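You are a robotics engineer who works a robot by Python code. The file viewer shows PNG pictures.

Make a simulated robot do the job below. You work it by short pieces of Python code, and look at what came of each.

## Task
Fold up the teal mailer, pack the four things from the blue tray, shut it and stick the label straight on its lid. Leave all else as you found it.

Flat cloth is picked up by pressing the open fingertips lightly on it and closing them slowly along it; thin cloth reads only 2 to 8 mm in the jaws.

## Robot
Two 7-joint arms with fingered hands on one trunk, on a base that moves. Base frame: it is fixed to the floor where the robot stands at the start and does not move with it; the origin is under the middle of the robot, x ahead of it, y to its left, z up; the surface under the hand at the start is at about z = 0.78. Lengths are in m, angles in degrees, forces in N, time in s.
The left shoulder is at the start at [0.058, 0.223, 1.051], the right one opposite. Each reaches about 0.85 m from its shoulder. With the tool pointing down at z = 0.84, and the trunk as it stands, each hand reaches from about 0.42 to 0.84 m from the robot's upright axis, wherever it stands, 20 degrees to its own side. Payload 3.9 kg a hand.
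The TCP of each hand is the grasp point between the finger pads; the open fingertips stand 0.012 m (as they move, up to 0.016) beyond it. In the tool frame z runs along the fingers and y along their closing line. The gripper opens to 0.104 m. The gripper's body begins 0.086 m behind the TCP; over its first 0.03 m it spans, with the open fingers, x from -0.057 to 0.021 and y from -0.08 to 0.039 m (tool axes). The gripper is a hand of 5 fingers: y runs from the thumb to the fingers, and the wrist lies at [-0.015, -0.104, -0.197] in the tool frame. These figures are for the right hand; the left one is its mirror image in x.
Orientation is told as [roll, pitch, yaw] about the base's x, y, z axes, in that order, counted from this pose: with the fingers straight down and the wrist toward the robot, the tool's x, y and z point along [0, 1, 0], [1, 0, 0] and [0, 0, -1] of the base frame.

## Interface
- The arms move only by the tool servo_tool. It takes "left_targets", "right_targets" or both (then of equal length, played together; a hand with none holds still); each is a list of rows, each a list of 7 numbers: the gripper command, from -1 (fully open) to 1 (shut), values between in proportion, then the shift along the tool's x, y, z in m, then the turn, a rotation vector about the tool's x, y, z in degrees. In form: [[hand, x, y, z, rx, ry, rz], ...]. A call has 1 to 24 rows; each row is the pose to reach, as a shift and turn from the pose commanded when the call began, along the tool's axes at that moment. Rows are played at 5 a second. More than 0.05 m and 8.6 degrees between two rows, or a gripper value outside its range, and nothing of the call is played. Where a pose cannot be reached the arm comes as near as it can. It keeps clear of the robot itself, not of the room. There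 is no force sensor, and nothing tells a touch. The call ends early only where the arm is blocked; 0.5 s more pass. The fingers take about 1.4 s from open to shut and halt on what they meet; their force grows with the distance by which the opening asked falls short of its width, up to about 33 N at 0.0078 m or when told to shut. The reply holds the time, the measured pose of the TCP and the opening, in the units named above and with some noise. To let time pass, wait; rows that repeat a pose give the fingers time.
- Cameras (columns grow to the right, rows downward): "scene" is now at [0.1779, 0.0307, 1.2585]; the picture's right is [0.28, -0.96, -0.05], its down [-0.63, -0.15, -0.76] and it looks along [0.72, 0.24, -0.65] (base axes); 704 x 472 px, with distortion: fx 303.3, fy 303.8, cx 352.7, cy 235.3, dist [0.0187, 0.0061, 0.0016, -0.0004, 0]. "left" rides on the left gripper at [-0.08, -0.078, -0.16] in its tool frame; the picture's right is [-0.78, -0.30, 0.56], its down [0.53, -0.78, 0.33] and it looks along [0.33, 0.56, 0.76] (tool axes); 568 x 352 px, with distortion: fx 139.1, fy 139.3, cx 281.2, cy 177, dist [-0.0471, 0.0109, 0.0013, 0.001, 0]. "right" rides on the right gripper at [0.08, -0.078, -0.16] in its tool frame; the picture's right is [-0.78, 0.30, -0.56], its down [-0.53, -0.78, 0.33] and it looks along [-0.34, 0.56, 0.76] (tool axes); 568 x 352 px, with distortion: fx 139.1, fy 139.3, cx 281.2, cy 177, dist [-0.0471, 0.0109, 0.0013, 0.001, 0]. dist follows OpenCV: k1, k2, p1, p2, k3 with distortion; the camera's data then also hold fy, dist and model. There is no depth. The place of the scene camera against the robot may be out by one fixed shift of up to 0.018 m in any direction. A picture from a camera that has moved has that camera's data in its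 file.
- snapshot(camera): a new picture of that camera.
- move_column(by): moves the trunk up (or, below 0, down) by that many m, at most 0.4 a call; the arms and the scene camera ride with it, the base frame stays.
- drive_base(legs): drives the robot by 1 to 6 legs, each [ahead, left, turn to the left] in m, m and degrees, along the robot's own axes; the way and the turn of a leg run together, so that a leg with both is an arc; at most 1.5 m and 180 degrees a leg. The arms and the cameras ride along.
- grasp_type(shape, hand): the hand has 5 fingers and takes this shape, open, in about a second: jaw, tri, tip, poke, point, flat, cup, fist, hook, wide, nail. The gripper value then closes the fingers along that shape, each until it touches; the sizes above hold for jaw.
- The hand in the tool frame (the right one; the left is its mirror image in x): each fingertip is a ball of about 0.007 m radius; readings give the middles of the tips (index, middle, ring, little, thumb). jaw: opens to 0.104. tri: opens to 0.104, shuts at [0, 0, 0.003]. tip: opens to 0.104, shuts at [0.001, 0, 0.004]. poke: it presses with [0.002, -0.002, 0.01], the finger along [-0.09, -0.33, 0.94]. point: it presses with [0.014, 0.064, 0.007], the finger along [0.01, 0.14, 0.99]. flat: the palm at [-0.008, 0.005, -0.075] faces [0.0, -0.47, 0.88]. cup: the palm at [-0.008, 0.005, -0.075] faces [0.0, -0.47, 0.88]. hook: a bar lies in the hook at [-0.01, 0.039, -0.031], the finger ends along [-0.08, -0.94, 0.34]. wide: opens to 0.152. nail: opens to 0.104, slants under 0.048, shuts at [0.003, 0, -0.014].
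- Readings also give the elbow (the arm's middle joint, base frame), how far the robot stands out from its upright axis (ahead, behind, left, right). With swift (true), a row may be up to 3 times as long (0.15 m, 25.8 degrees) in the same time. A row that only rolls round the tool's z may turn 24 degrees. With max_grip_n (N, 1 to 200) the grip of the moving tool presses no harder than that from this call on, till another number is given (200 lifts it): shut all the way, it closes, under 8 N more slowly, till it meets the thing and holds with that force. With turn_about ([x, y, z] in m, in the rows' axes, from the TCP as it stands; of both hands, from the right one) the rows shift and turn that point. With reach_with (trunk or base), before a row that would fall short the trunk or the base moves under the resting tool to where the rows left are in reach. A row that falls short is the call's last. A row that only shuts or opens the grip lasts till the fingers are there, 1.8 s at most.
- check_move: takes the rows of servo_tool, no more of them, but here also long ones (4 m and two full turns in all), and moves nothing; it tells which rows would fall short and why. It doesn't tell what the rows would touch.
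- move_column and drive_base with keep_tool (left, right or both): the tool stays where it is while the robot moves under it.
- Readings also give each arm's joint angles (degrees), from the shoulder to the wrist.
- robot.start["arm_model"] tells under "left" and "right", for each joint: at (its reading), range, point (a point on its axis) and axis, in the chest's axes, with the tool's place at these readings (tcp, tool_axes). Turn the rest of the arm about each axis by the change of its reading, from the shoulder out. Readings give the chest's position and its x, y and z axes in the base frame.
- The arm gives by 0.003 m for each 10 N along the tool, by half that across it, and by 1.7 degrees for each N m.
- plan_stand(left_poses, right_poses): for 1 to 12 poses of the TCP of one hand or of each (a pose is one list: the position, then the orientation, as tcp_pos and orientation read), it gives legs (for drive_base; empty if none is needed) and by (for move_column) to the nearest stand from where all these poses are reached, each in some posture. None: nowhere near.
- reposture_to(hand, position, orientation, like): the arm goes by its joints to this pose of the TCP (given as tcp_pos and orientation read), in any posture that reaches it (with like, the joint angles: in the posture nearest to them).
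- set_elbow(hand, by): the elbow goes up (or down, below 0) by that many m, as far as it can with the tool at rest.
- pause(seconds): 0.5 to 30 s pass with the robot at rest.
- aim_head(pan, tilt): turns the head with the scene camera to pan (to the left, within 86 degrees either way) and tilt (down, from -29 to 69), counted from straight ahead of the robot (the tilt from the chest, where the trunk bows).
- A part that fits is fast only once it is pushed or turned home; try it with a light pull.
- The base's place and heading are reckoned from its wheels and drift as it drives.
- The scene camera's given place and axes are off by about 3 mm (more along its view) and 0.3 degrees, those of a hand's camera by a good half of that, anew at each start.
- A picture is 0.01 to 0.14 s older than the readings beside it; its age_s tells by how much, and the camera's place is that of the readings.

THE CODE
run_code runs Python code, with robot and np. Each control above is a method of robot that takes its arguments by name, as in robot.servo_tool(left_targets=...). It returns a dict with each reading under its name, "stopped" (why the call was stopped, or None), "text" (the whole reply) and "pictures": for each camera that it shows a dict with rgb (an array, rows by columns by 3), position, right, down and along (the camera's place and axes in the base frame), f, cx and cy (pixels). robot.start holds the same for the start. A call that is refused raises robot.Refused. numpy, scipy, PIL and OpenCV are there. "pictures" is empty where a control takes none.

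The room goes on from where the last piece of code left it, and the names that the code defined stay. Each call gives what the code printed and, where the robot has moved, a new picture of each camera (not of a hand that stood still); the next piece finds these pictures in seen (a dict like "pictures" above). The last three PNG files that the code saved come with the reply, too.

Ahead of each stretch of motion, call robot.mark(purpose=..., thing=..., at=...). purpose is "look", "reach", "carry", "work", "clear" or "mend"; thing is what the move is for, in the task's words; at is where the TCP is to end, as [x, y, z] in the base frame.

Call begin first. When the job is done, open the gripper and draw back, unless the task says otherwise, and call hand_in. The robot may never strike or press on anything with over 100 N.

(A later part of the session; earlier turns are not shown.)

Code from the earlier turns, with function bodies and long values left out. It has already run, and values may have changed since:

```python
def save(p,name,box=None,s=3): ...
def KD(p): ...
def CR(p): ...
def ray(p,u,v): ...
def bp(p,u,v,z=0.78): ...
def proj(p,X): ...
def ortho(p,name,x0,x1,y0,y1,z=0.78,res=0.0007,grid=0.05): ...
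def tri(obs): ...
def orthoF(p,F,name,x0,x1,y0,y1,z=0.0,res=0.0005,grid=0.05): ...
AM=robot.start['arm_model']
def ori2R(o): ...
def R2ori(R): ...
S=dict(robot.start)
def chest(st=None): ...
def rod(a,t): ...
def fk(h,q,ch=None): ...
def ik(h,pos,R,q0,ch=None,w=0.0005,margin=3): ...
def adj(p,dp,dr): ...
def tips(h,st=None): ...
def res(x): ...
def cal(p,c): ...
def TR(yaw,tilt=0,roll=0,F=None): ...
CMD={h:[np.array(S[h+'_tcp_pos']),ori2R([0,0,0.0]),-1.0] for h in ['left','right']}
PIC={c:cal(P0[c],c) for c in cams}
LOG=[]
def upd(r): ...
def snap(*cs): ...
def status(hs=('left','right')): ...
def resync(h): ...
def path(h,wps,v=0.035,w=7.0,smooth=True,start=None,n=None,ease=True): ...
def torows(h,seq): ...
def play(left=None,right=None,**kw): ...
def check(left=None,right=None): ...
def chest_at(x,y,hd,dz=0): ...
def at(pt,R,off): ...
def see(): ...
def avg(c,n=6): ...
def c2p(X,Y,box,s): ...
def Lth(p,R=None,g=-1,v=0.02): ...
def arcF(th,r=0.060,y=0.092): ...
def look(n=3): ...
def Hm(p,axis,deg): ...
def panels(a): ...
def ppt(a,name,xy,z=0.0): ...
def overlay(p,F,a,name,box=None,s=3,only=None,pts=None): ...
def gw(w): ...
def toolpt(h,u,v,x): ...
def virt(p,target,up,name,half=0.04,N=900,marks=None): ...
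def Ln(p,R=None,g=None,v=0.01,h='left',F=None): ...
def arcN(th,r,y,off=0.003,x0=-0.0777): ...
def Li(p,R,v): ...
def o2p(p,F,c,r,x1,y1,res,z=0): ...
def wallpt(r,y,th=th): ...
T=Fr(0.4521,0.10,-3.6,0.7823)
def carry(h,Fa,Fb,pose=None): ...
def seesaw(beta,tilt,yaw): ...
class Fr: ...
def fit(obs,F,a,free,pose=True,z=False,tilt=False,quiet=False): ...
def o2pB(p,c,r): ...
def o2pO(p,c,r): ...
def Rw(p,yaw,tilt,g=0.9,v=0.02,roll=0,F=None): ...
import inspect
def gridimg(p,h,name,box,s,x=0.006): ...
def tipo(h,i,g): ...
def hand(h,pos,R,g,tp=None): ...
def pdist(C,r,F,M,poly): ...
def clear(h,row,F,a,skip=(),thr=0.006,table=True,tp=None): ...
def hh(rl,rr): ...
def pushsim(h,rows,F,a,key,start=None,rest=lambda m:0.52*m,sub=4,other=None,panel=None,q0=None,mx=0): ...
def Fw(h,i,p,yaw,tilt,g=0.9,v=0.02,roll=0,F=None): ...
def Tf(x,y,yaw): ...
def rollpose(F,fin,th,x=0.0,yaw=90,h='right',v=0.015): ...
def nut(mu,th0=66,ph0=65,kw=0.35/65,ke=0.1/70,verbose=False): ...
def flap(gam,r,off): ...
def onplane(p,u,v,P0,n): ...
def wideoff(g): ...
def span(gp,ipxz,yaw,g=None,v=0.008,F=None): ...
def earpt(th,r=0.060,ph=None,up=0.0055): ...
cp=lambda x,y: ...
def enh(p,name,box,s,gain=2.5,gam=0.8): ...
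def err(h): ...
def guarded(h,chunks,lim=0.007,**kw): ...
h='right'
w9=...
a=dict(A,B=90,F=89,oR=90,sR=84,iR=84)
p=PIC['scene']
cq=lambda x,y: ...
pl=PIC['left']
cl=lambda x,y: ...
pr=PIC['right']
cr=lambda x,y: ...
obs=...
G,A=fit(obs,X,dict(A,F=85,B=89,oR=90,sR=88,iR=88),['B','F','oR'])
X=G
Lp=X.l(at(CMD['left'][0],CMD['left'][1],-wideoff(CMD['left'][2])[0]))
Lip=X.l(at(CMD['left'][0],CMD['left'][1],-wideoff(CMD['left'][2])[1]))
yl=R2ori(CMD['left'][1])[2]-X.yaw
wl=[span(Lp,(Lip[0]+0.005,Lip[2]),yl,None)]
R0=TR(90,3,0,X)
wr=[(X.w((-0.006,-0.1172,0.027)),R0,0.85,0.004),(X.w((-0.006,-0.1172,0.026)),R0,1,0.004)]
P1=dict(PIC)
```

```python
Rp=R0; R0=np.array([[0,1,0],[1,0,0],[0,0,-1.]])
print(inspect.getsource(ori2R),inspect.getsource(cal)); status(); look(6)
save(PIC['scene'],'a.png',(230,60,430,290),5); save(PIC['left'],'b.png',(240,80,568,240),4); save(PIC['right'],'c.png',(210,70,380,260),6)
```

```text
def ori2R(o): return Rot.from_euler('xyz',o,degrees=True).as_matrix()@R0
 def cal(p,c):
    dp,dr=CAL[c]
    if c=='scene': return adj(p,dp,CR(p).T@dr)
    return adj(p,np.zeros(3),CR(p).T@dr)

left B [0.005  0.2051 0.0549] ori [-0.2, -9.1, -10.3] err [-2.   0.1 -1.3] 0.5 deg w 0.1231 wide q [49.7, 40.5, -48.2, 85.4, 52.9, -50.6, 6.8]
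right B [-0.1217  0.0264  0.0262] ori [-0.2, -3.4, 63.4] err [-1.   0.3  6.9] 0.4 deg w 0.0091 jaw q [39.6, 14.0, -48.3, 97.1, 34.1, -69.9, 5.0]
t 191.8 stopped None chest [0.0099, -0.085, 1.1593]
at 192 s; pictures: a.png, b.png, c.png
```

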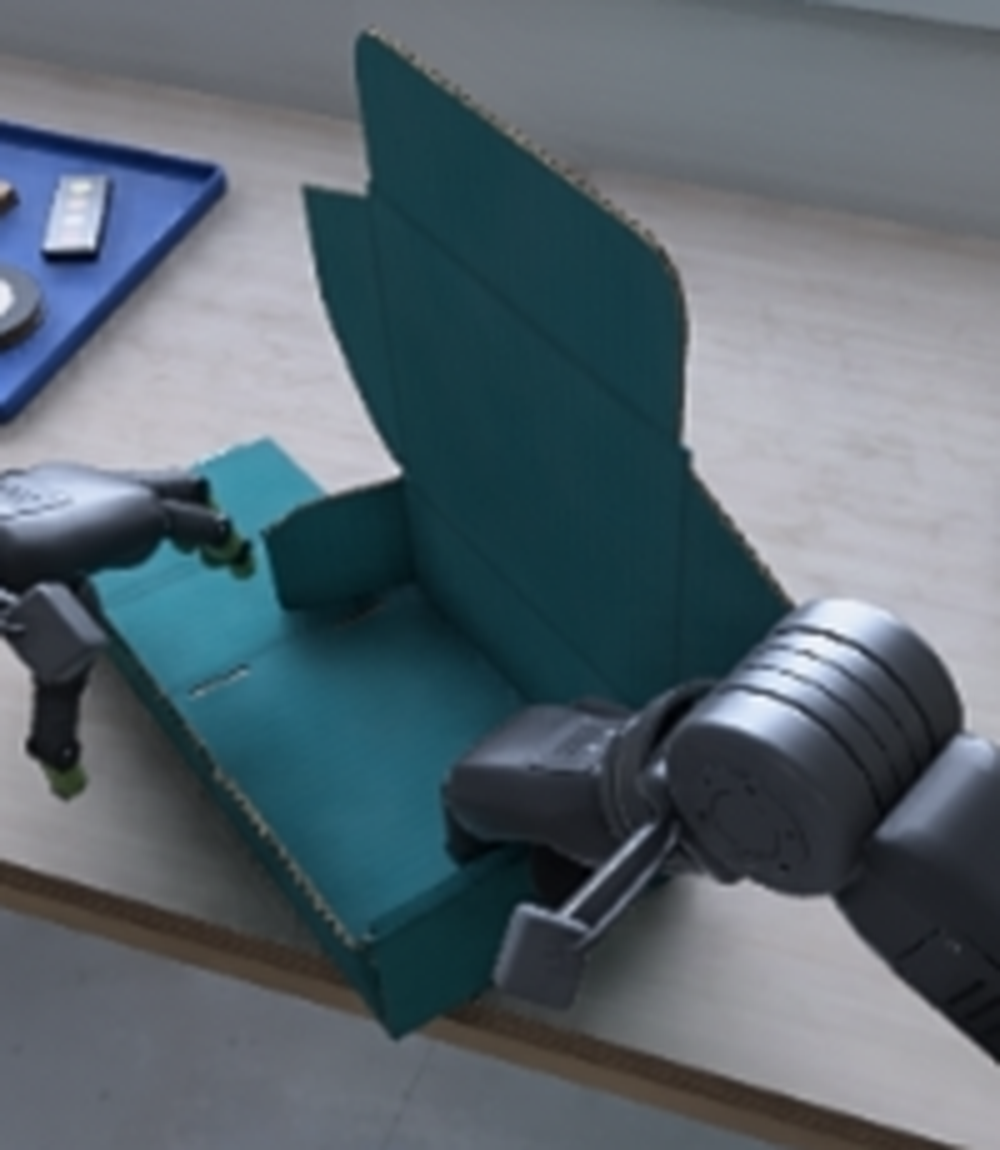

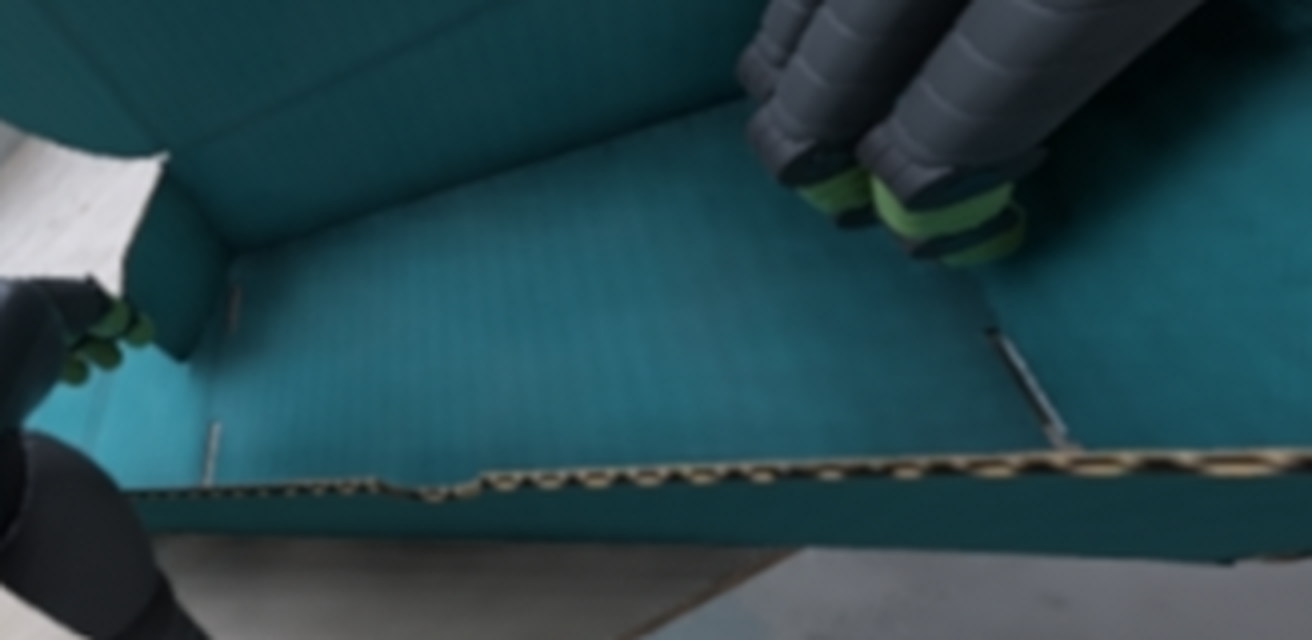

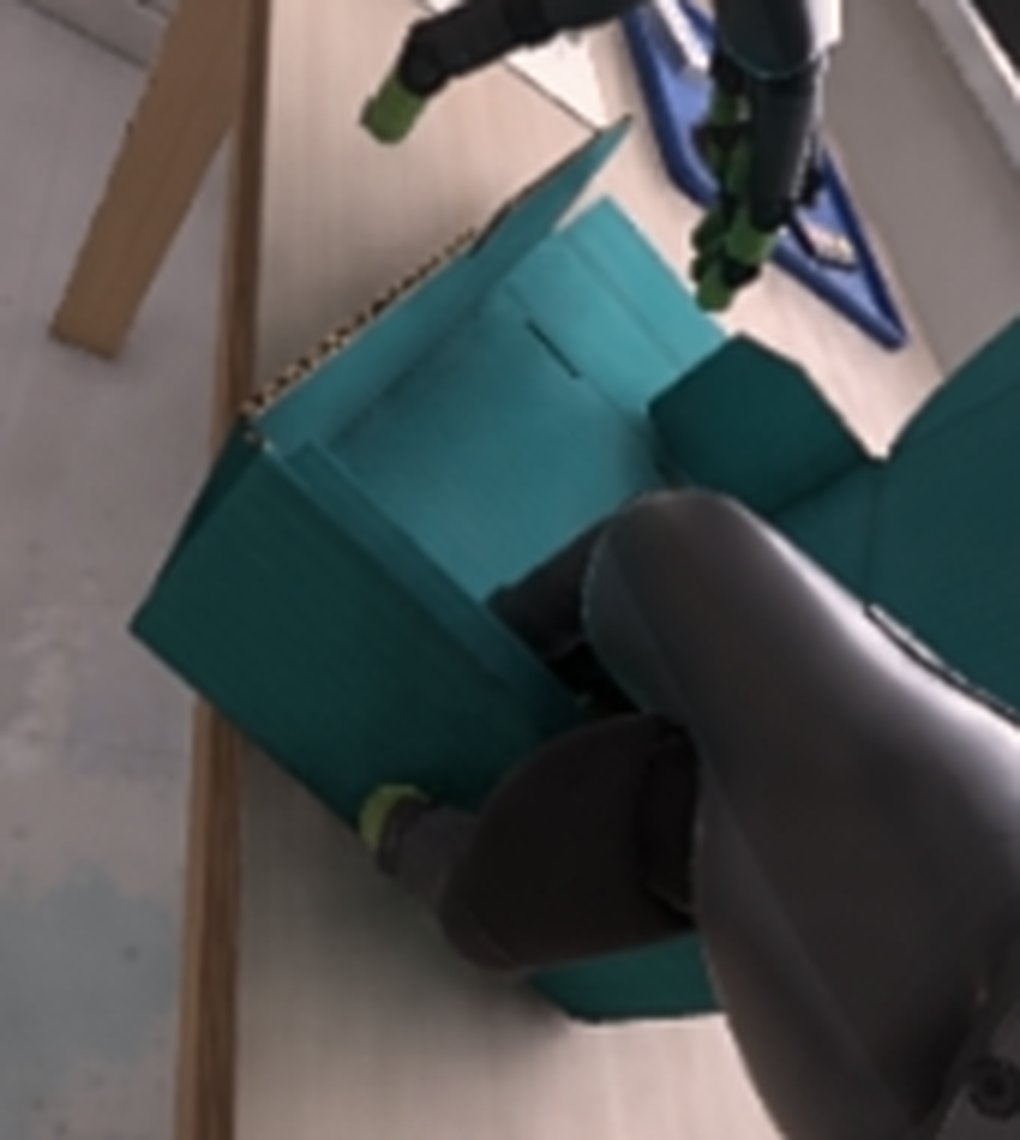

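```python
p=PIC['scene']; cq=lambda x,y:c2p(x,y,(230,60),5)
pl=PIC['left']; cl=lambda x,y:c2p(x,y,(240,80),4)
pr=PIC['right']; cr=lambda x,y:c2p(x,y,(210,70),6)
obs=[(p,cq(393,1041),'base',(-0.079,-0.121,-0.003)),(p,cq(219,681),'base',(-0.042,0.114)),(p,cq(269,437),'iL',(0.0735,0.2755)),(pr,cr(129,629),'base',(-0.079,-0.121,-0.003)),(pr,cr(575,1023),'base',(0.079,-0.121,-0.003)),(pr,cr(607,196),'iL',(-0.0735,0.2755)),(pr,cr(553,348),'base',(-0.042,0.114)),(pl,cl(235,308),'base',(0.042,0.114)),
(p,cq(302,184),'dL',(0.279,0.175)),(pl,cl(166,154),'B',(0.1545,0.117)),(pl,cl(184,361),'eBL',(0.0835,0.190)),(pr,cr(741,335),'eBL',(0.1355,0.1916)),(pr,cr(649,408),'eBL',(0.0835,0.190)),(pr,cr(240,417),'F',(-0.1545,-0.118,-0.003)),(pr,cr(630,115),'eFL',(-0.1355,0.1916)),(pl,cl(380,483),'F',(-0.1545,0.011,-0.0015)),(pl,cl(482,479),'F',(-0.1545,-0.011,-0.0015)),(pr,cr(262,449),'oR',(-0.079,-0.1955,-0.003))]
G,A=fit(obs,Fr(X.o[0]+0.025,X.o[1],X.yaw-14,0.7823),dict(A,F=85,B=89,oR=90,sR=88,iR=92),['B','F','oR','lid','eBL'])
X=G; print(X.l(tips('left')).round(3),X.l(tips('right')).round(4))
def zoom(p,F,a,name,box,s,only,gain=2):
    q=dict(p); q['rgb']=(np.clip(p['rgb'].astype(float)*gain/255,0,1)**0.8*255).astype(np.uint8); overlay(q,F,a,name,box,s,only)
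zoom(pl,X,A,'a.png',(478,150,522,200),22,['slotFR','iR'])
enh(pl,'b.png',(478,150,522,200),22,2)
zoom(pr,X,A,'c.png',(240,130,290,180),20,['sR','oR','F'])
```

```text
pose [0.5579 0.167  0.7823] T [0.1014 0.0735 0.    ] yaw -38.64 pitch 0.0 roll 0.0 {'B': 87.3, 'F': 86.6, 'oR': 89.5, 'lid': 5.7, 'eBL': 75.0} res [0.2, 0.5, 0.3, -0.1, 0.7, 0.0, -0.2, -0.2, -0.3, -0.5, 0.1, -0.2, 0.3, 0.1, 0.6, 0.9, -0.1, -0.1, -0.6, 1.9, 1.0, 1.2, 1.9, -0.1, 0.9, -0.4, 1.7, -0.5, 0.9, 3.5, 0.2, 0.7, 0.9, 0.9, 0.5, 0.5]
[[-0.017  0.112  0.066]
 [-0.024  0.128  0.065]
 [-0.029  0.141  0.069]
 [-0.045  0.152  0.086]
 [-0.137  0.053  0.046]] [[-0.0102 -0.1088  0.0219]
 [ 0.0046 -0.1085  0.0216]
 [ 0.0191 -0.1069  0.0253]
 [ 0.0333 -0.1031  0.0372]
 [-0.0047 -0.1267  0.0228]]
at 192 s; pictures: a.png, b.png, c.png
```

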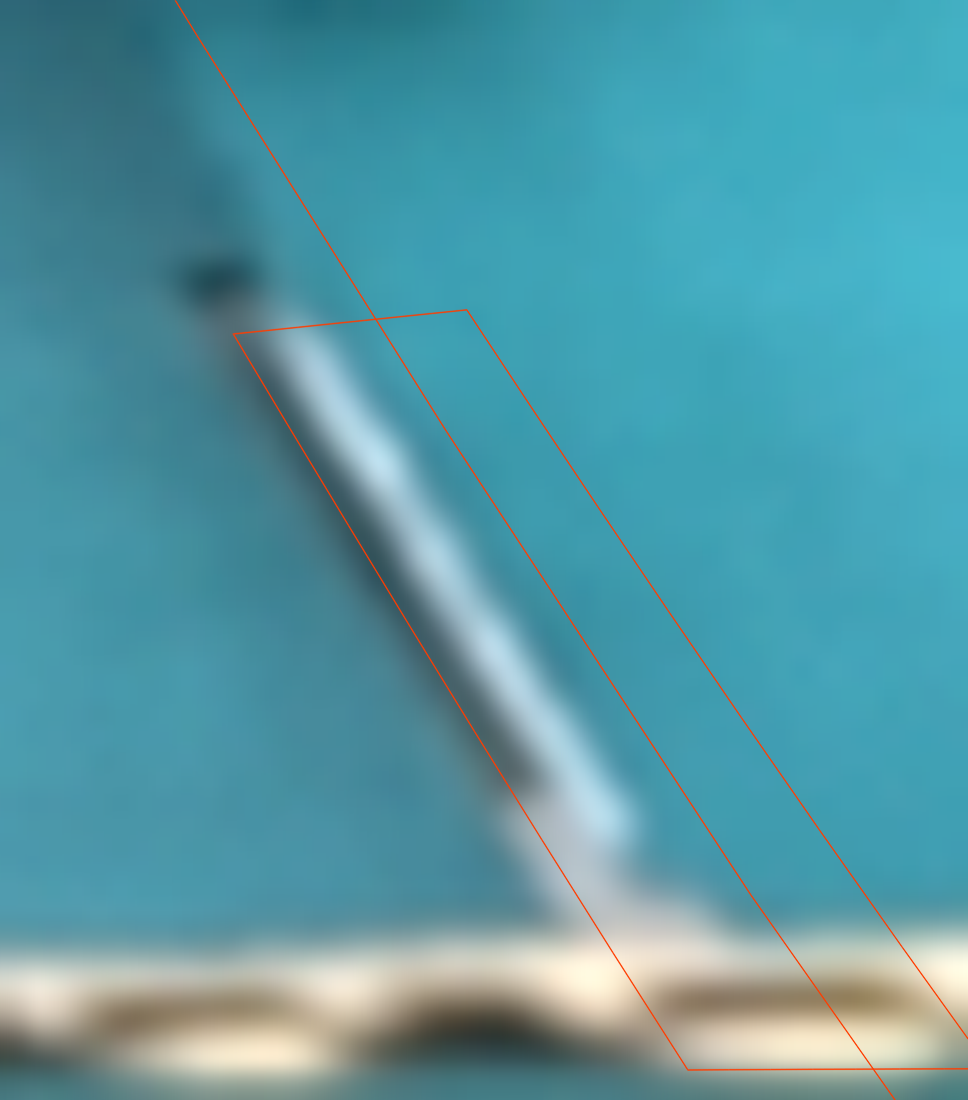

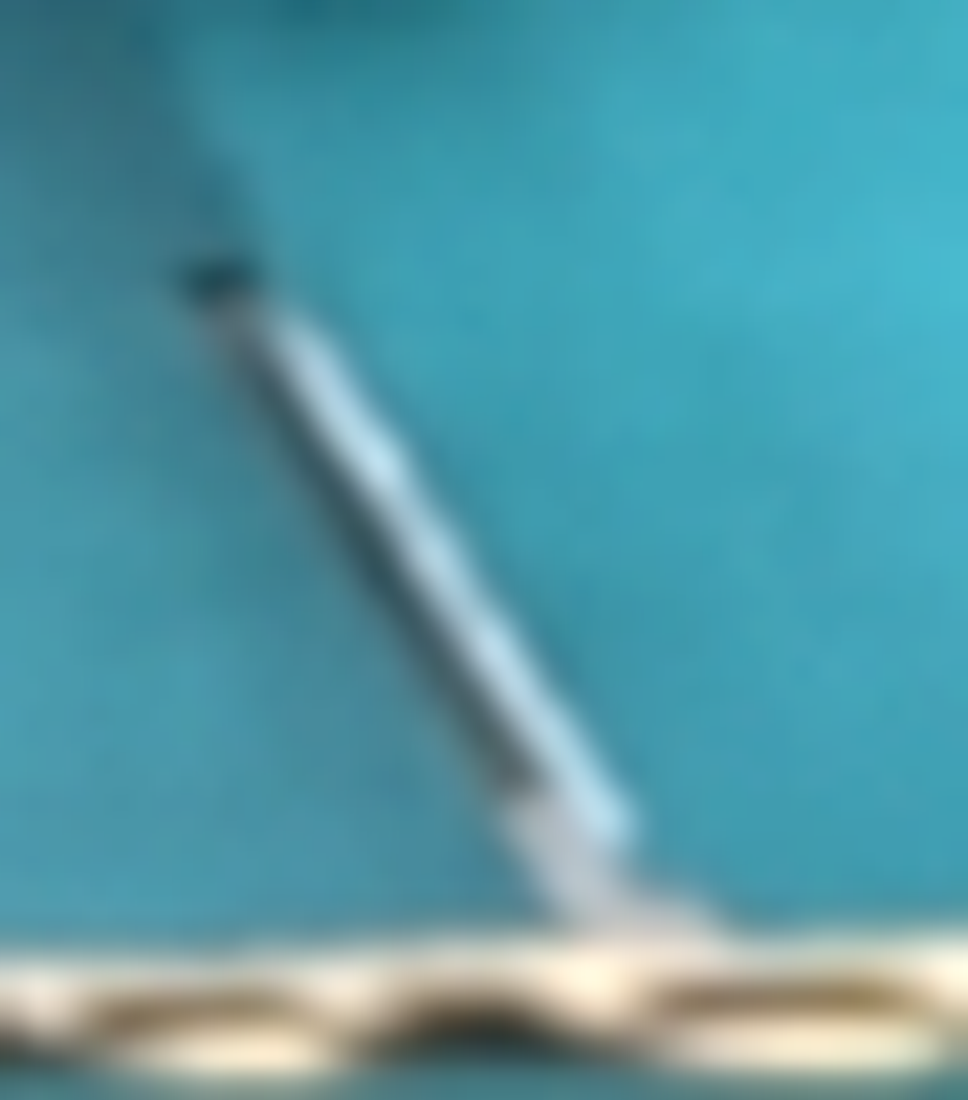

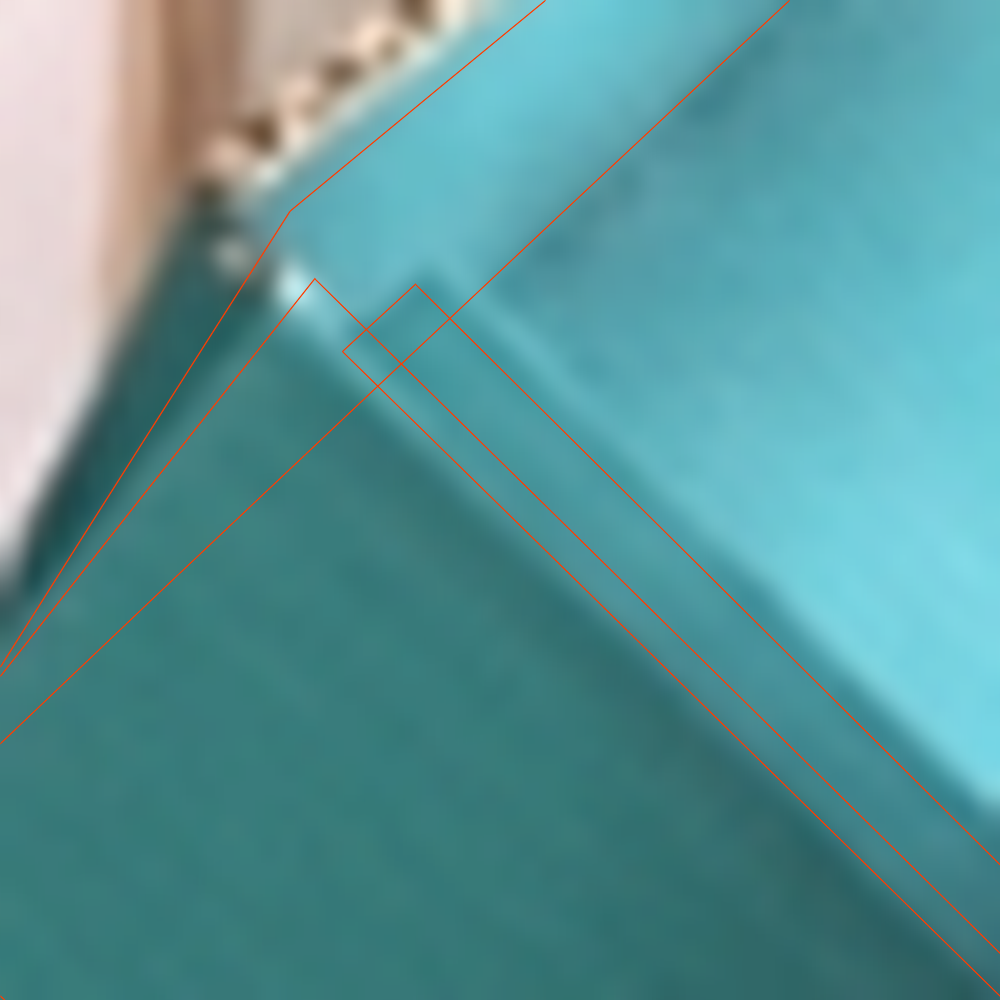

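```python
import inspect
snap('scene','left','right')
print(status(['left','right']))
save(PIC['scene'],'sc.png',None,2)
save(PIC['right'],'r.png',None,2)
save(PIC['left'],'l.png',None,2)
print(X.o,X.yaw,A)
```

```text
left B [0.005  0.2051 0.0549] ori [-0.2, -9.1, -10.3] err [-2.   0.1 -1.3] 0.5 deg w 0.1231 wide q [49.7, 40.5, -48.2, 85.4, 52.9, -50.6, 6.8]
right B [-0.1217  0.0264  0.0262] ori [-0.2, -3.4, 63.4] err [-1.   0.3  6.9] 0.4 deg w 0.0091 jaw q [39.6, 14.0, -48.3, 97.1, 34.1, -69.9, 5.0]
t 191.8 stopped None chest [0.0099, -0.085, 1.1593]
None
[0.55788186 0.16696363 0.7823    ] -38.6430855174264 {'F': 86.64621762298978, 'B': 87.27355780062065, 'eBR': 90, 'lid': 5.748692563779051, 'eFR': 90, 'oR': 89.46404537520348, 'sR': 88, 'iR': 92, 'eBL': 74.96560822013288}
at 192 s; pictures: sc.png, r.png, l.png
```

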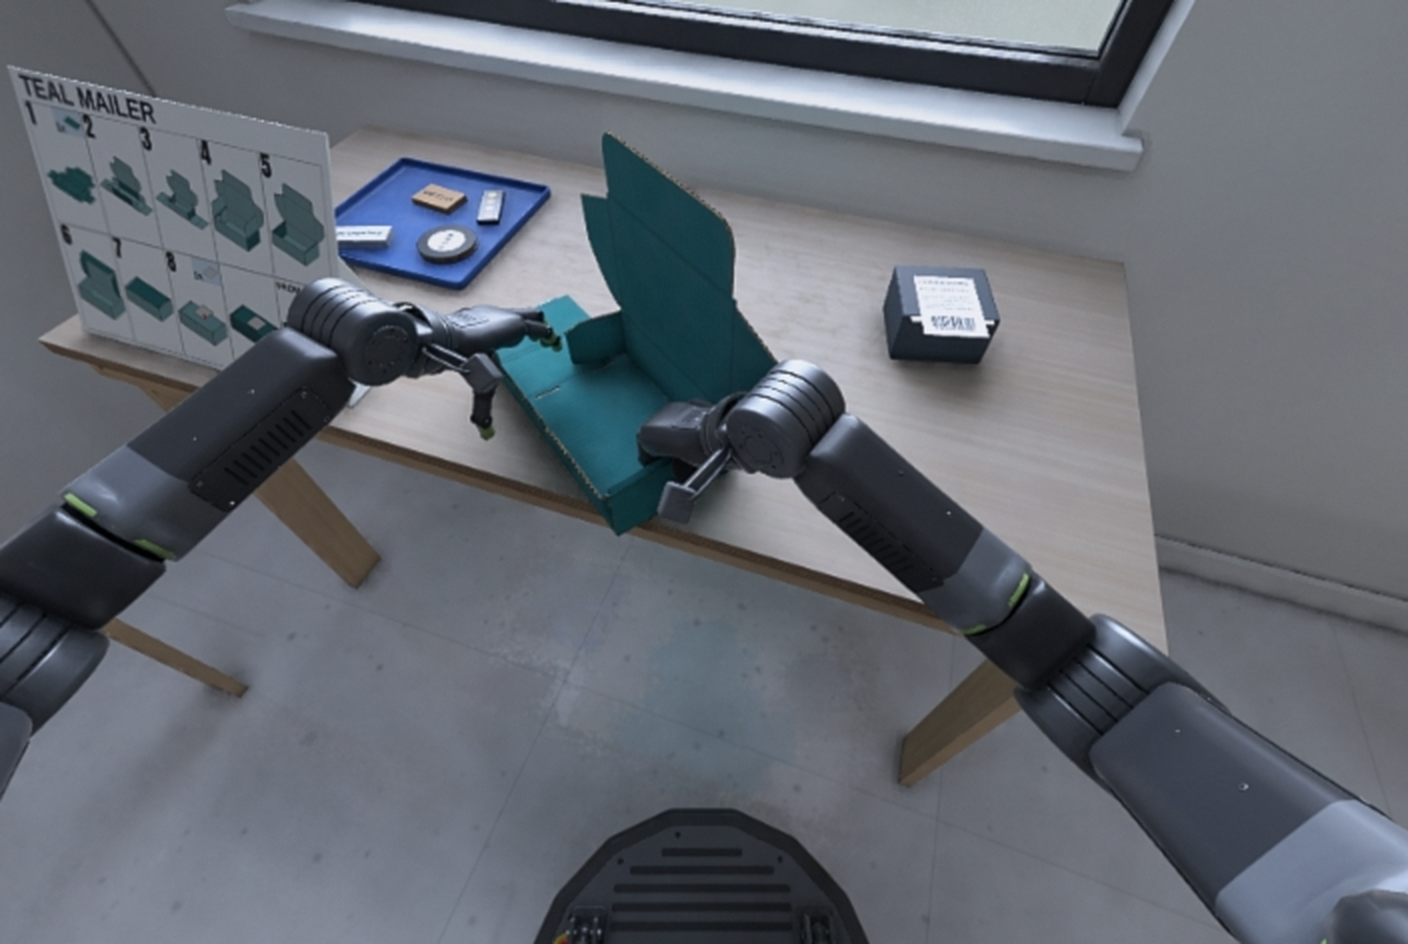

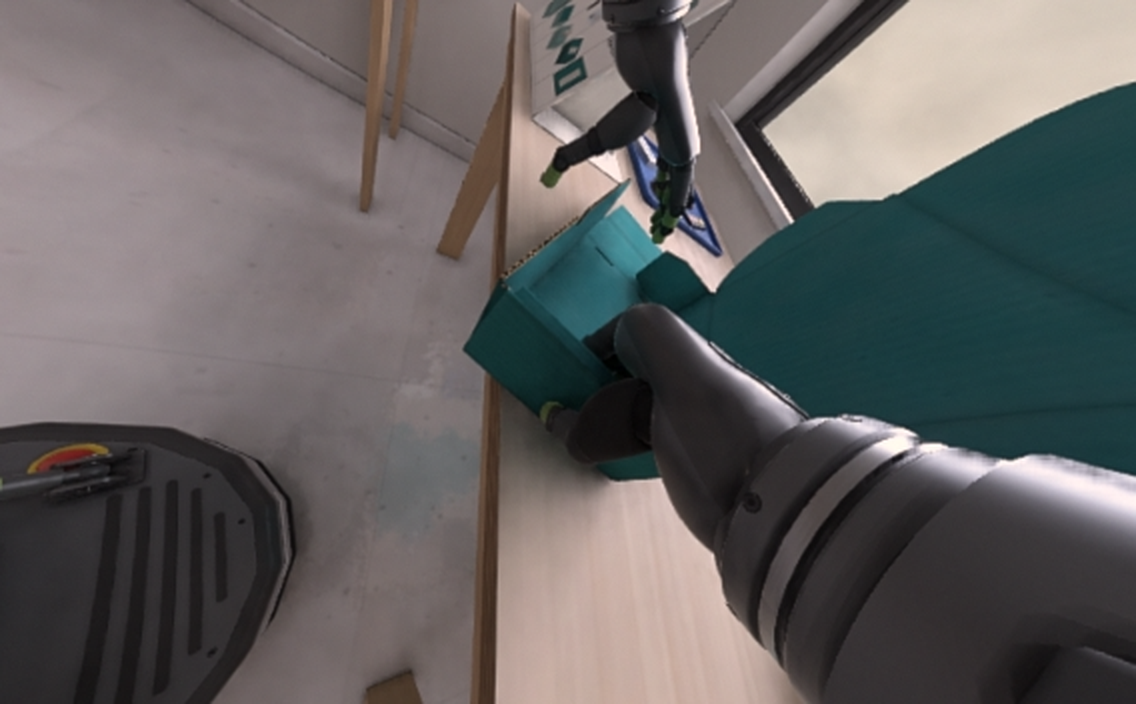

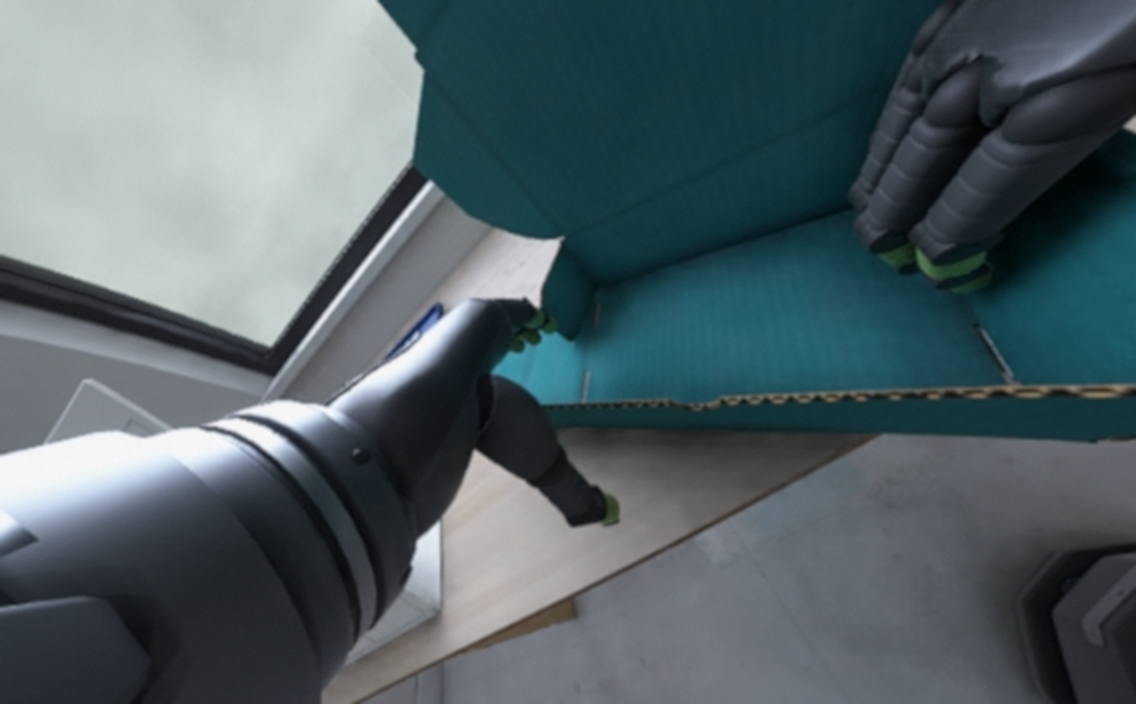

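```python
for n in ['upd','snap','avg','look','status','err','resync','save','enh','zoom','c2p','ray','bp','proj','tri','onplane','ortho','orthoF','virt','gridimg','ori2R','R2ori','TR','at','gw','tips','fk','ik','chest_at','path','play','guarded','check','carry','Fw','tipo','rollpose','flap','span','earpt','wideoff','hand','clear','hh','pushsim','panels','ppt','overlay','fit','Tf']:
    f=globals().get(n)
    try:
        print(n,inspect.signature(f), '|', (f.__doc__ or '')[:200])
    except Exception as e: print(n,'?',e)
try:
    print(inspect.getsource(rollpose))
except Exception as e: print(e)
p=avg('left',8)
enh(p,'l.png',(440,110,568,220),8,1.8,0.8)
```

```text
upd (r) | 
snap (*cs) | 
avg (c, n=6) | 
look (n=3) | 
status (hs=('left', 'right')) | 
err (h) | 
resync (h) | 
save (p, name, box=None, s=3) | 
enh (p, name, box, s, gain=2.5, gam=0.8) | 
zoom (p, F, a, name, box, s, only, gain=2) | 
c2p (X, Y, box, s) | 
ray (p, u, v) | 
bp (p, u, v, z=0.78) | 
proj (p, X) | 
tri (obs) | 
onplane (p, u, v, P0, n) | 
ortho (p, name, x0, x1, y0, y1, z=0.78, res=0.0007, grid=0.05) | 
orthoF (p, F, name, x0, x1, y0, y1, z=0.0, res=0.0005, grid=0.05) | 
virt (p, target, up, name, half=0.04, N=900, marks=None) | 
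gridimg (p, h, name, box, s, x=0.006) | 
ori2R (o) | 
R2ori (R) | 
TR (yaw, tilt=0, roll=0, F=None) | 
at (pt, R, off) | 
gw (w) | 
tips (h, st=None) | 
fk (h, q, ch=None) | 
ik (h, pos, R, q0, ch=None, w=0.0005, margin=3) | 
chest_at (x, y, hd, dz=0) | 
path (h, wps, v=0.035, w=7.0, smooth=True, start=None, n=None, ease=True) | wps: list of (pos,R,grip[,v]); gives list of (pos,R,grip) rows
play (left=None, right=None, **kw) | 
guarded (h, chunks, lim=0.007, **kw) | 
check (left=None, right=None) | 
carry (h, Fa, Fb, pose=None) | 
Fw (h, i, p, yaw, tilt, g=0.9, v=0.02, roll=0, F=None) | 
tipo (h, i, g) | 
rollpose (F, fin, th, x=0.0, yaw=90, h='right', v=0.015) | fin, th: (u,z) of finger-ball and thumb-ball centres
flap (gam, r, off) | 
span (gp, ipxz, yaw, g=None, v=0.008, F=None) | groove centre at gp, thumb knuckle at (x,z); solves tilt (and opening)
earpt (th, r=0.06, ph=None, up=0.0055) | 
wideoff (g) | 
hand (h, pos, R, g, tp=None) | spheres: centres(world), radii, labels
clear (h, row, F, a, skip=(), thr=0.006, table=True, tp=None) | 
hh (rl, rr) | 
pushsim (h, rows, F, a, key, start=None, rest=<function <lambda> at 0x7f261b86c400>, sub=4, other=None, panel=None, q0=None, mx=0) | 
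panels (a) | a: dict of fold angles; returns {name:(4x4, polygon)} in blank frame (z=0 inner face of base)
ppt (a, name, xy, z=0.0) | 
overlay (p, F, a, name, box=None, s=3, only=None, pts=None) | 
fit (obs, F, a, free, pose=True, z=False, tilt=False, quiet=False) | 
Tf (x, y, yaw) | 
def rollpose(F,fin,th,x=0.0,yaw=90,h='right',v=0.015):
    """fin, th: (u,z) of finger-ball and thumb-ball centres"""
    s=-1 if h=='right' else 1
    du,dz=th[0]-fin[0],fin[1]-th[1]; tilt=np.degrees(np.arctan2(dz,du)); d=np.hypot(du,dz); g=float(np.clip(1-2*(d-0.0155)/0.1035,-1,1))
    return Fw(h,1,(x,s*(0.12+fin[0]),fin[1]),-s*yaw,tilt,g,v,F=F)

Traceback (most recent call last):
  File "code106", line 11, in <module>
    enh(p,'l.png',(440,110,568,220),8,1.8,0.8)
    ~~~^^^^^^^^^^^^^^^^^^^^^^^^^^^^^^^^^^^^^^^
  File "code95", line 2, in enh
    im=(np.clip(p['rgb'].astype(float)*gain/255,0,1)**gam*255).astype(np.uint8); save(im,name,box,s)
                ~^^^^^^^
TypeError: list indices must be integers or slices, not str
at 192 s; pictures: none, as the robot has not moved
```

```python
_=avg('left',16)
enh(PIC['left'],'l.png',(440,110,568,220),8,1.8,0.8)
zoom(PIC['left'],X,A,'l2.png',(440,110,568,220),8,['iR','slotFR','slotBR','F','base'],1.8)
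_=avg('right',8)
zoom(PIC['right'],X,A,'r.png',(220,80,380,250),6,['oR','sR','F','B'],2)
print(LOG[-1])
```

```text
time: 191.8
left_tcp_pos: [0.5516, 0.2819, 0.8349]
left_orientation: [-0.2, -9.1, -10.3]
left_width: 0.1231
left_shape: wide
left_fingertips: [[-0.0059, 0.0663, -0.0025], [0.0119, 0.0679, -0.0017], [0.0265, 0.0696, -0.0051], [0.0432, 0.064, -0.024], [-0.0001, -0.069, -0.0042]]
left_joint angles: [49.7, 40.5, -48.2, 85.4, 52.9, -50.6, 6.8]
left_elbow: [0.1247, 0.3865, 0.993]
right_tcp_pos: [0.4784, 0.0754, 0.8062]
right_orientation: [-0.2, -3.4, 63.4]
right_width: 0.0091
right_shape: jaw
right_fingertips: [[0.0026, 0.013, 0.0028], [-0.0119, 0.0102, 0.003], [-0.0265, 0.009, -0.0008], [-0.0412, 0.0105, -0.0126], [0.001, -0.0055, 0.0008]]
right_joint angles: [39.6, 14.0, -48.3, 97.1, 34.1, -69.9, 5.0]
right_elbow: [0.3228, -0.299, 0.9077]
right joints allow a turn about the tool's z of: [80.0, -130.0]
trunk travel left (down, up): [-0.274, 0.117]
robot x, y, heading: [0.024, -0.0804, 15.5]
stands out: [0.686, 0.382, 0.505, 0.359]
chest position: [0.0099, -0.085, 1.1593]
chest axes: [[0.9625, 0.2666, -0.0504], [-0.267, 0.9637, -0.0005], [0.0484, 0.0139, 0.9987]]
head pan, tilt: [0.0, 50.0]
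at 192 s; pictures: l.png, l2.png, r.png
```

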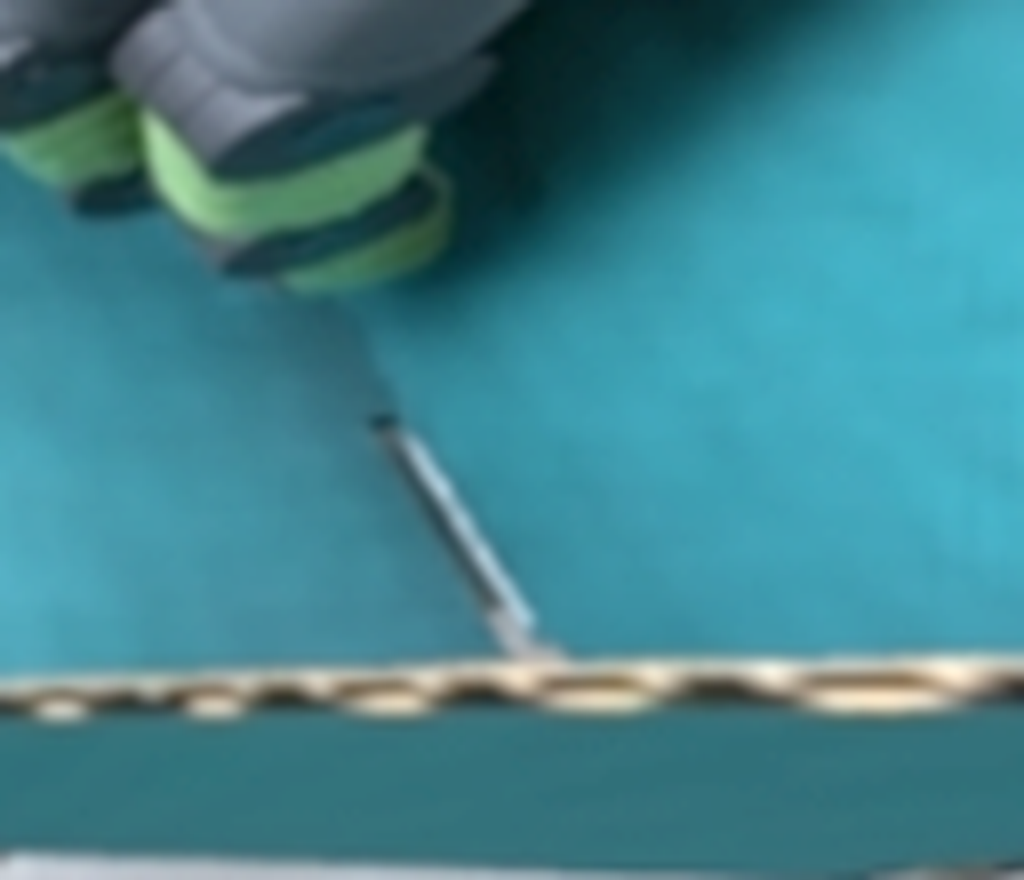

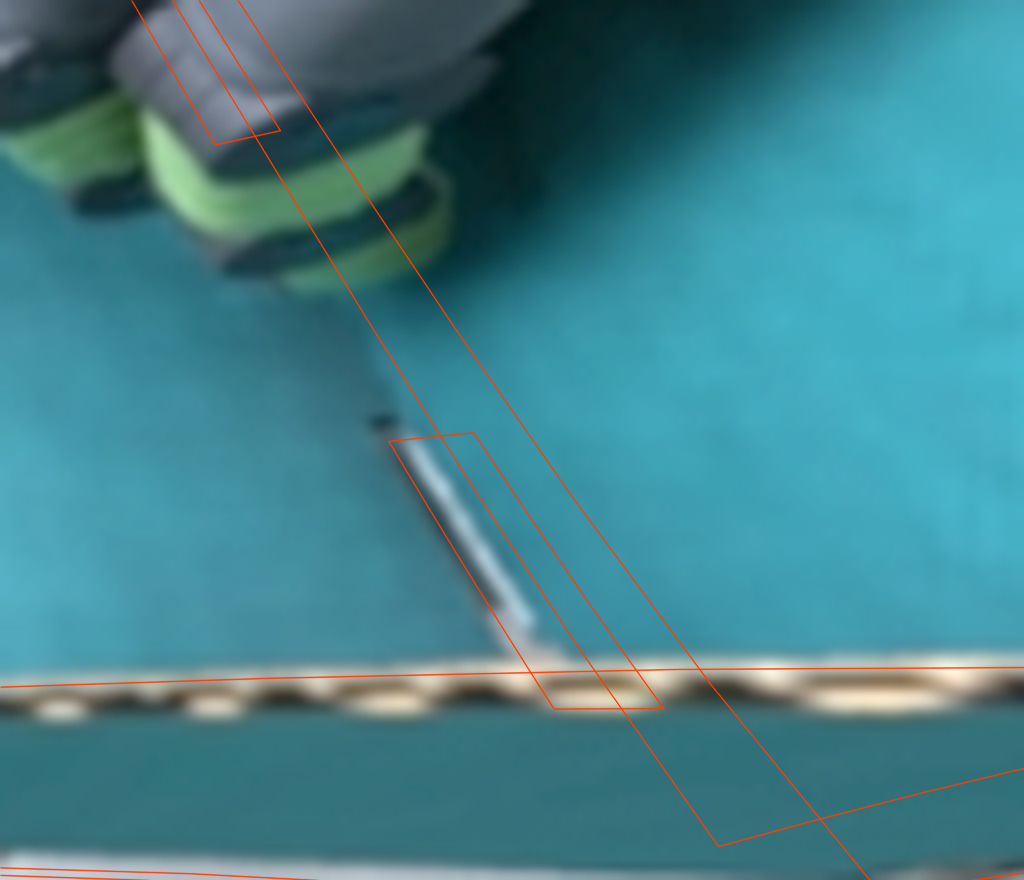

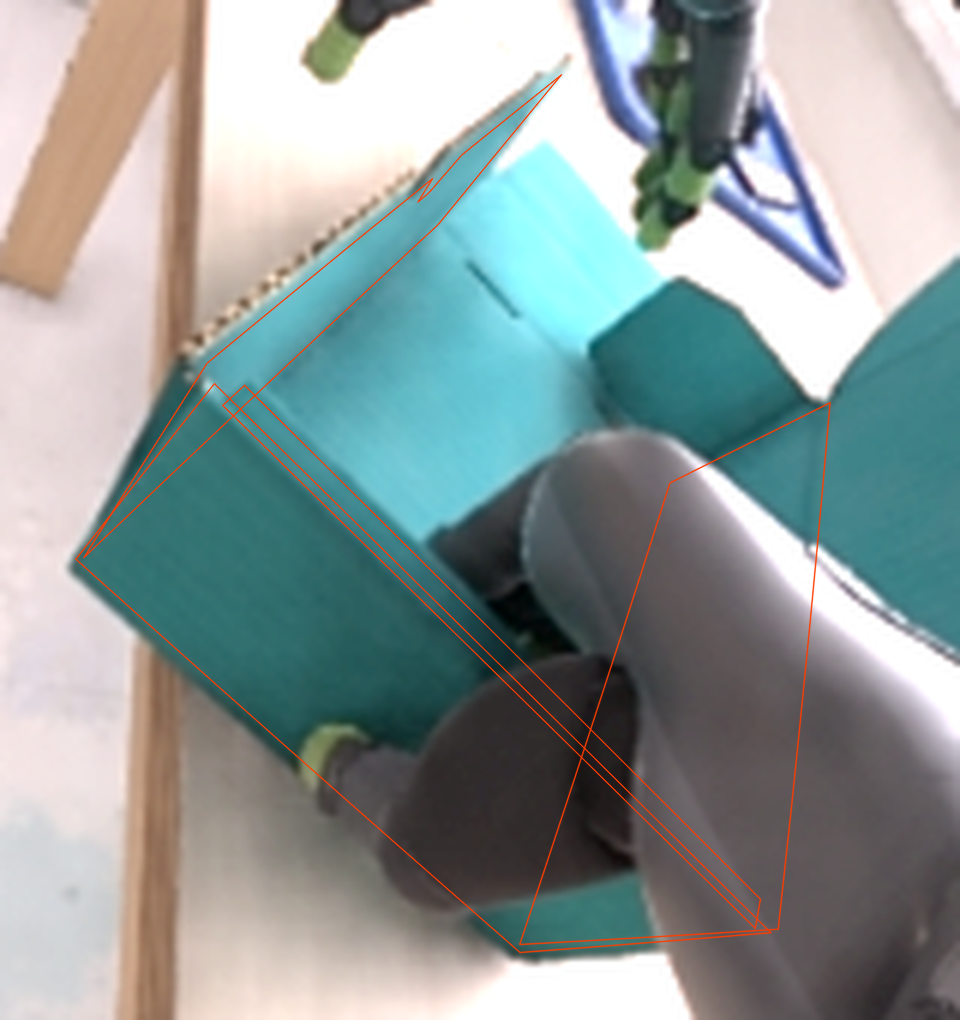

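```python
import linecache
ks=sorted([k for k in linecache.cache if k.startswith('code')],key=lambda s:int(s[4:]))
print(len(ks),ks[:3],ks[-3:])
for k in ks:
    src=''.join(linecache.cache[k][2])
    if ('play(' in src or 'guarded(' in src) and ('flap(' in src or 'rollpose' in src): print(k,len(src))
```

```text
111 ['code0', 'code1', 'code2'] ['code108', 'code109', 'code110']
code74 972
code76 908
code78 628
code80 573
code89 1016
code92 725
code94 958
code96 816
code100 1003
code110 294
at 192 s; pictures: none, as the robot has not moved
```

```python
p=PIC['scene']
for uv in [(1124/2,263/2),(1165/2,630/2),(40/2,341/2),(358/2,130/2)]: print(T.l(bp(p,*uv,0.7793)).round(3))
def lseq(Y):
    h='left'; W=[]
    W+=[Fw(h,4,(-0.10,0.167,0.05),0,0,-0.9,F=Y),Fw(h,4,(-0.028,0.126,0.05),0,0,0.2,F=Y),Fw(h,4,(-0.06,0.069,0.05),0,0,-1,F=Y)]
    W+=[Fw(h,1,(-0.045,0.25,0.12),-50,30,0.8,F=Y),Fw(h,1,(-0.043,0.298,-0.02),-87,56,0.7,F=Y),Fw(h,1,(-0.043,0.269,-0.029),-87,56,0.7,F=Y)]
    for gam,r,off,x,yaw,tilt,g in [(20,0.144,0.017,-0.043,87,56,0.6),(50,0.141,0.011,-0.035,89,52,0.25)]:
        u,z=flap(gam,r,off); W.append(Fw(h,1,(x,0.12+u,z),-yaw,tilt,g,F=Y))
    W+=[rollpose(Y,(-0.0157,0.125),(0.034,0.064),h=h),rollpose(Y,(-0.0415,0.092),(0.0098,0.058),h=h),rollpose(Y,(-0.027,0.024),(0.0095,0.021),h=h)]
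    return W
def runik(h,W,q,ch=None,pr=False):
    out=[];mg=[]
    rg=np.array(AM[h]['range'])
    for w in W:
        q,e,ea,pts=ik(h,w[0],w[1],q,ch); out.append(round(e*1000+ea)); mg.append(np.minimum(q-rg[:,0],rg[:,1]-q).min())
        if pr: print(q.round().astype(int),round(e*1000),round(ea,1),'elbow',T.l(pts[3]).round(2))
    return out,round(min(mg)),q
for ps,cx in ((25,0.105),(35,0.137),(45,0.15),(55,0.15)):
  for cy in (0.05,-0.03,-0.1):
    Y=Tf(cx,cy,ps)
    o,m,q=runik('left',lseq(Y),S['left_joint angles'])
    Wr=[carry('right',X,Tf(cx,cy,-35+(ps+35)*f)) for f in (0.3,0.6,1)]
    o2,m2,q2=runik('right',Wr,S['right_joint angles'])
    print(ps,cx,cy,o,m,o2,m2,q2.round())
```

```text
[ 0.676 -0.518 -0.003]
[ 0.049 -0.521 -0.003]
[-0.007  0.867 -0.003]
[ 0.643  0.876 -0.003]
25 0.105 0.05 [0, 0, 0, 0, 41, 36, 15, 0, 0, 0, 0] 5 [0, 0, 4] 5 [  75.   -4.  -40.    7.   77.  -85. -105.]
25 0.105 -0.03 [0, 0, 0, 0, 7, 4, 0, 0, 0, 0, 0] 5 [0, 0, 0] 22 [ 63.  12. -40.  38.  80. -93. -95.]
25 0.105 -0.1 [0, 0, 0, 0, 0, 0, 0, 0, 0, 0, 0] 12 [0, 0, 0] 19 [ 58.  22. -38.  48.  82. -96. -95.]
35 0.137 0.05 [0, 0, 0, 0, 6, 4, 0, 0, 0, 0, 0] 5 [0, 0, 43] 5 [  77.   -3.  -53.    7.   88.  -83. -113.]
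35 0.137 -0.03 [0, 0, 0, 0, 0, 0, 0, 0, 0, 0, 0] 18 [0, 0, 26] 5 [  76.    3.  -52.    7.   87.  -90. -118.]
35 0.137 -0.1 [0, 0, 0, 0, 0, 0, 0, 0, 0, 0, 0] 11 [0, 0, 15] 5 [  76.    9.  -50.    7.   85.  -96. -123.]
45 0.15 0.05 [0, 0, 0, 0, 0, 0, 0, 0, 0, 0, 0] 17 [0, 0, 71] 5 [  77.   -5.  -40.    7.   72.  -83. -121.]
45 0.15 -0.03 [0, 0, 0, 0, 0, 0, 0, 0, 0, 0, 0] 9 [0, 0, 53] 5 [  78.    2.  -61.    7.   92.  -89. -126.]
45 0.15 -0.1 [0, 0, 0, 0, 0, 0, 0, 0, 0, 0, 0] 3 [0, 0, 41] 5 [  77.    7.  -58.    7.   89.  -94. -130.]
55 0.15 0.05 [0, 0, 0, 0, 0, 0, 0, 0, 0, 0, 0] 7 [0, 14, 91] 5 [  78.   -6.  -51.    7.   79.  -83. -129.]
55 0.15 -0.03 [0, 0, 0, 12, 2, 0, 0, 1, 4, 0, 1] 3 [0, 0, 71] 5 [  78.   -0.  -52.    7.   79.  -90. -133.]
55 0.15 -0.1 [0, 0, 0, 17, 0, 0, 0, 0, 0, 0, 0] 3 [0, 0, 58] 5 [  78.    5.  -55.    7.   81.  -95. -137.]
at 192 s; pictures: none, as the robot has not moved
```

```python
import ast
def parse(t):
    d={}
    for l in t.split('\n'):
        if ':' in l:
            k,v=l.split(':',1)
            try: d[k]=ast.literal_eval(v.strip())
            except Exception: d[k]=v.strip()
    return d
for t in LOG:
    d=parse(t)
    if d.get('left_shape')=='wide': print(d['time'],d['left_width'],d['left_fingertips'])
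print(CMD['left'][2],CMD['right'][2],X.l(CMD['right'][0]),R2ori(CMD['right'][1]))
```

```text
169.5 0.1521 [[-0.006, 0.0825, -0.0149], [0.0112, 0.0823, -0.0128], [0.0283, 0.0841, -0.0166], [0.0449, 0.0762, -0.0348], [0.0, -0.0827, -0.0172]]
172.8 0.1251 [[-0.0059, 0.0693, -0.0032], [0.0114, 0.0696, -0.0017], [0.0281, 0.0699, -0.0066], [0.0426, 0.0651, -0.0261], [-0.0006, -0.0699, -0.0031]]
174.9 0.1246 [[-0.0059, 0.0693, -0.0032], [0.0114, 0.0696, -0.0017], [0.0268, 0.07, -0.0061], [0.0426, 0.0651, -0.0261], [0.0003, -0.0704, -0.0037]]
177.4 0.1246 [[-0.0059, 0.0693, -0.0032], [0.0114, 0.0696, -0.0017], [0.0268, 0.07, -0.0061], [0.0426, 0.0651, -0.0261], [0.0003, -0.0704, -0.0037]]
179.9 0.1519 [[-0.0059, 0.0821, -0.0145], [0.0112, 0.0829, -0.0123], [0.0281, 0.084, -0.0172], [0.0452, 0.0761, -0.037], [0.0006, -0.0834, -0.0149]]
182.3 0.1517 [[-0.0062, 0.0847, -0.0146], [0.0112, 0.0829, -0.0123], [0.0281, 0.084, -0.0172], [0.0452, 0.0761, -0.037], [0.0006, -0.0834, -0.0149]]
184.4 0.1517 [[-0.0068, 0.0833, -0.0141], [0.0112, 0.0829, -0.0123], [0.0281, 0.084, -0.0172], [0.0452, 0.0761, -0.037], [-0.0002, -0.0839, -0.0164]]
186.3 0.1445 [[-0.0062, 0.0777, -0.0097], [0.0112, 0.0781, -0.0096], [0.027, 0.0737, -0.0084], [0.0418, 0.0699, -0.0283], [-0.0001, -0.0772, -0.0092]]
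187.3 0.1415 [[-0.0062, 0.0777, -0.0097], [0.0112, 0.0781, -0.0096], [0.0268, 0.0735, -0.0076], [0.0442, 0.0696, -0.029], [-0.0007, -0.0749, -0.008]]
188.9 0.135 [[-0.0059, 0.0707, -0.006], [0.0117, 0.0738, -0.0074], [0.0274, 0.0742, -0.0073], [0.0442, 0.0696, -0.029], [-0.0001, -0.069, -0.0042]]
190.8 0.1231 [[-0.0059, 0.0663, -0.0025], [0.0119, 0.0679, -0.0017], [0.0265, 0.0696, -0.0051], [0.0432, 0.064, -0.024], [-0.0001, -0.069, -0.0042]]
191.8 0.1231 [[-0.0059, 0.0663, -0.0025], [0.0119, 0.0679, -0.0017], [0.0265, 0.0696, -0.0051], [0.0432, 0.064, -0.024], [-0.0001, -0.069, -0.0042]]
-0.605 1.0 [-0.00397539 -0.12073118  0.017     ] [ 0.         -3.         63.41021572]
at 192 s; pictures: none, as the robot has not moved
```

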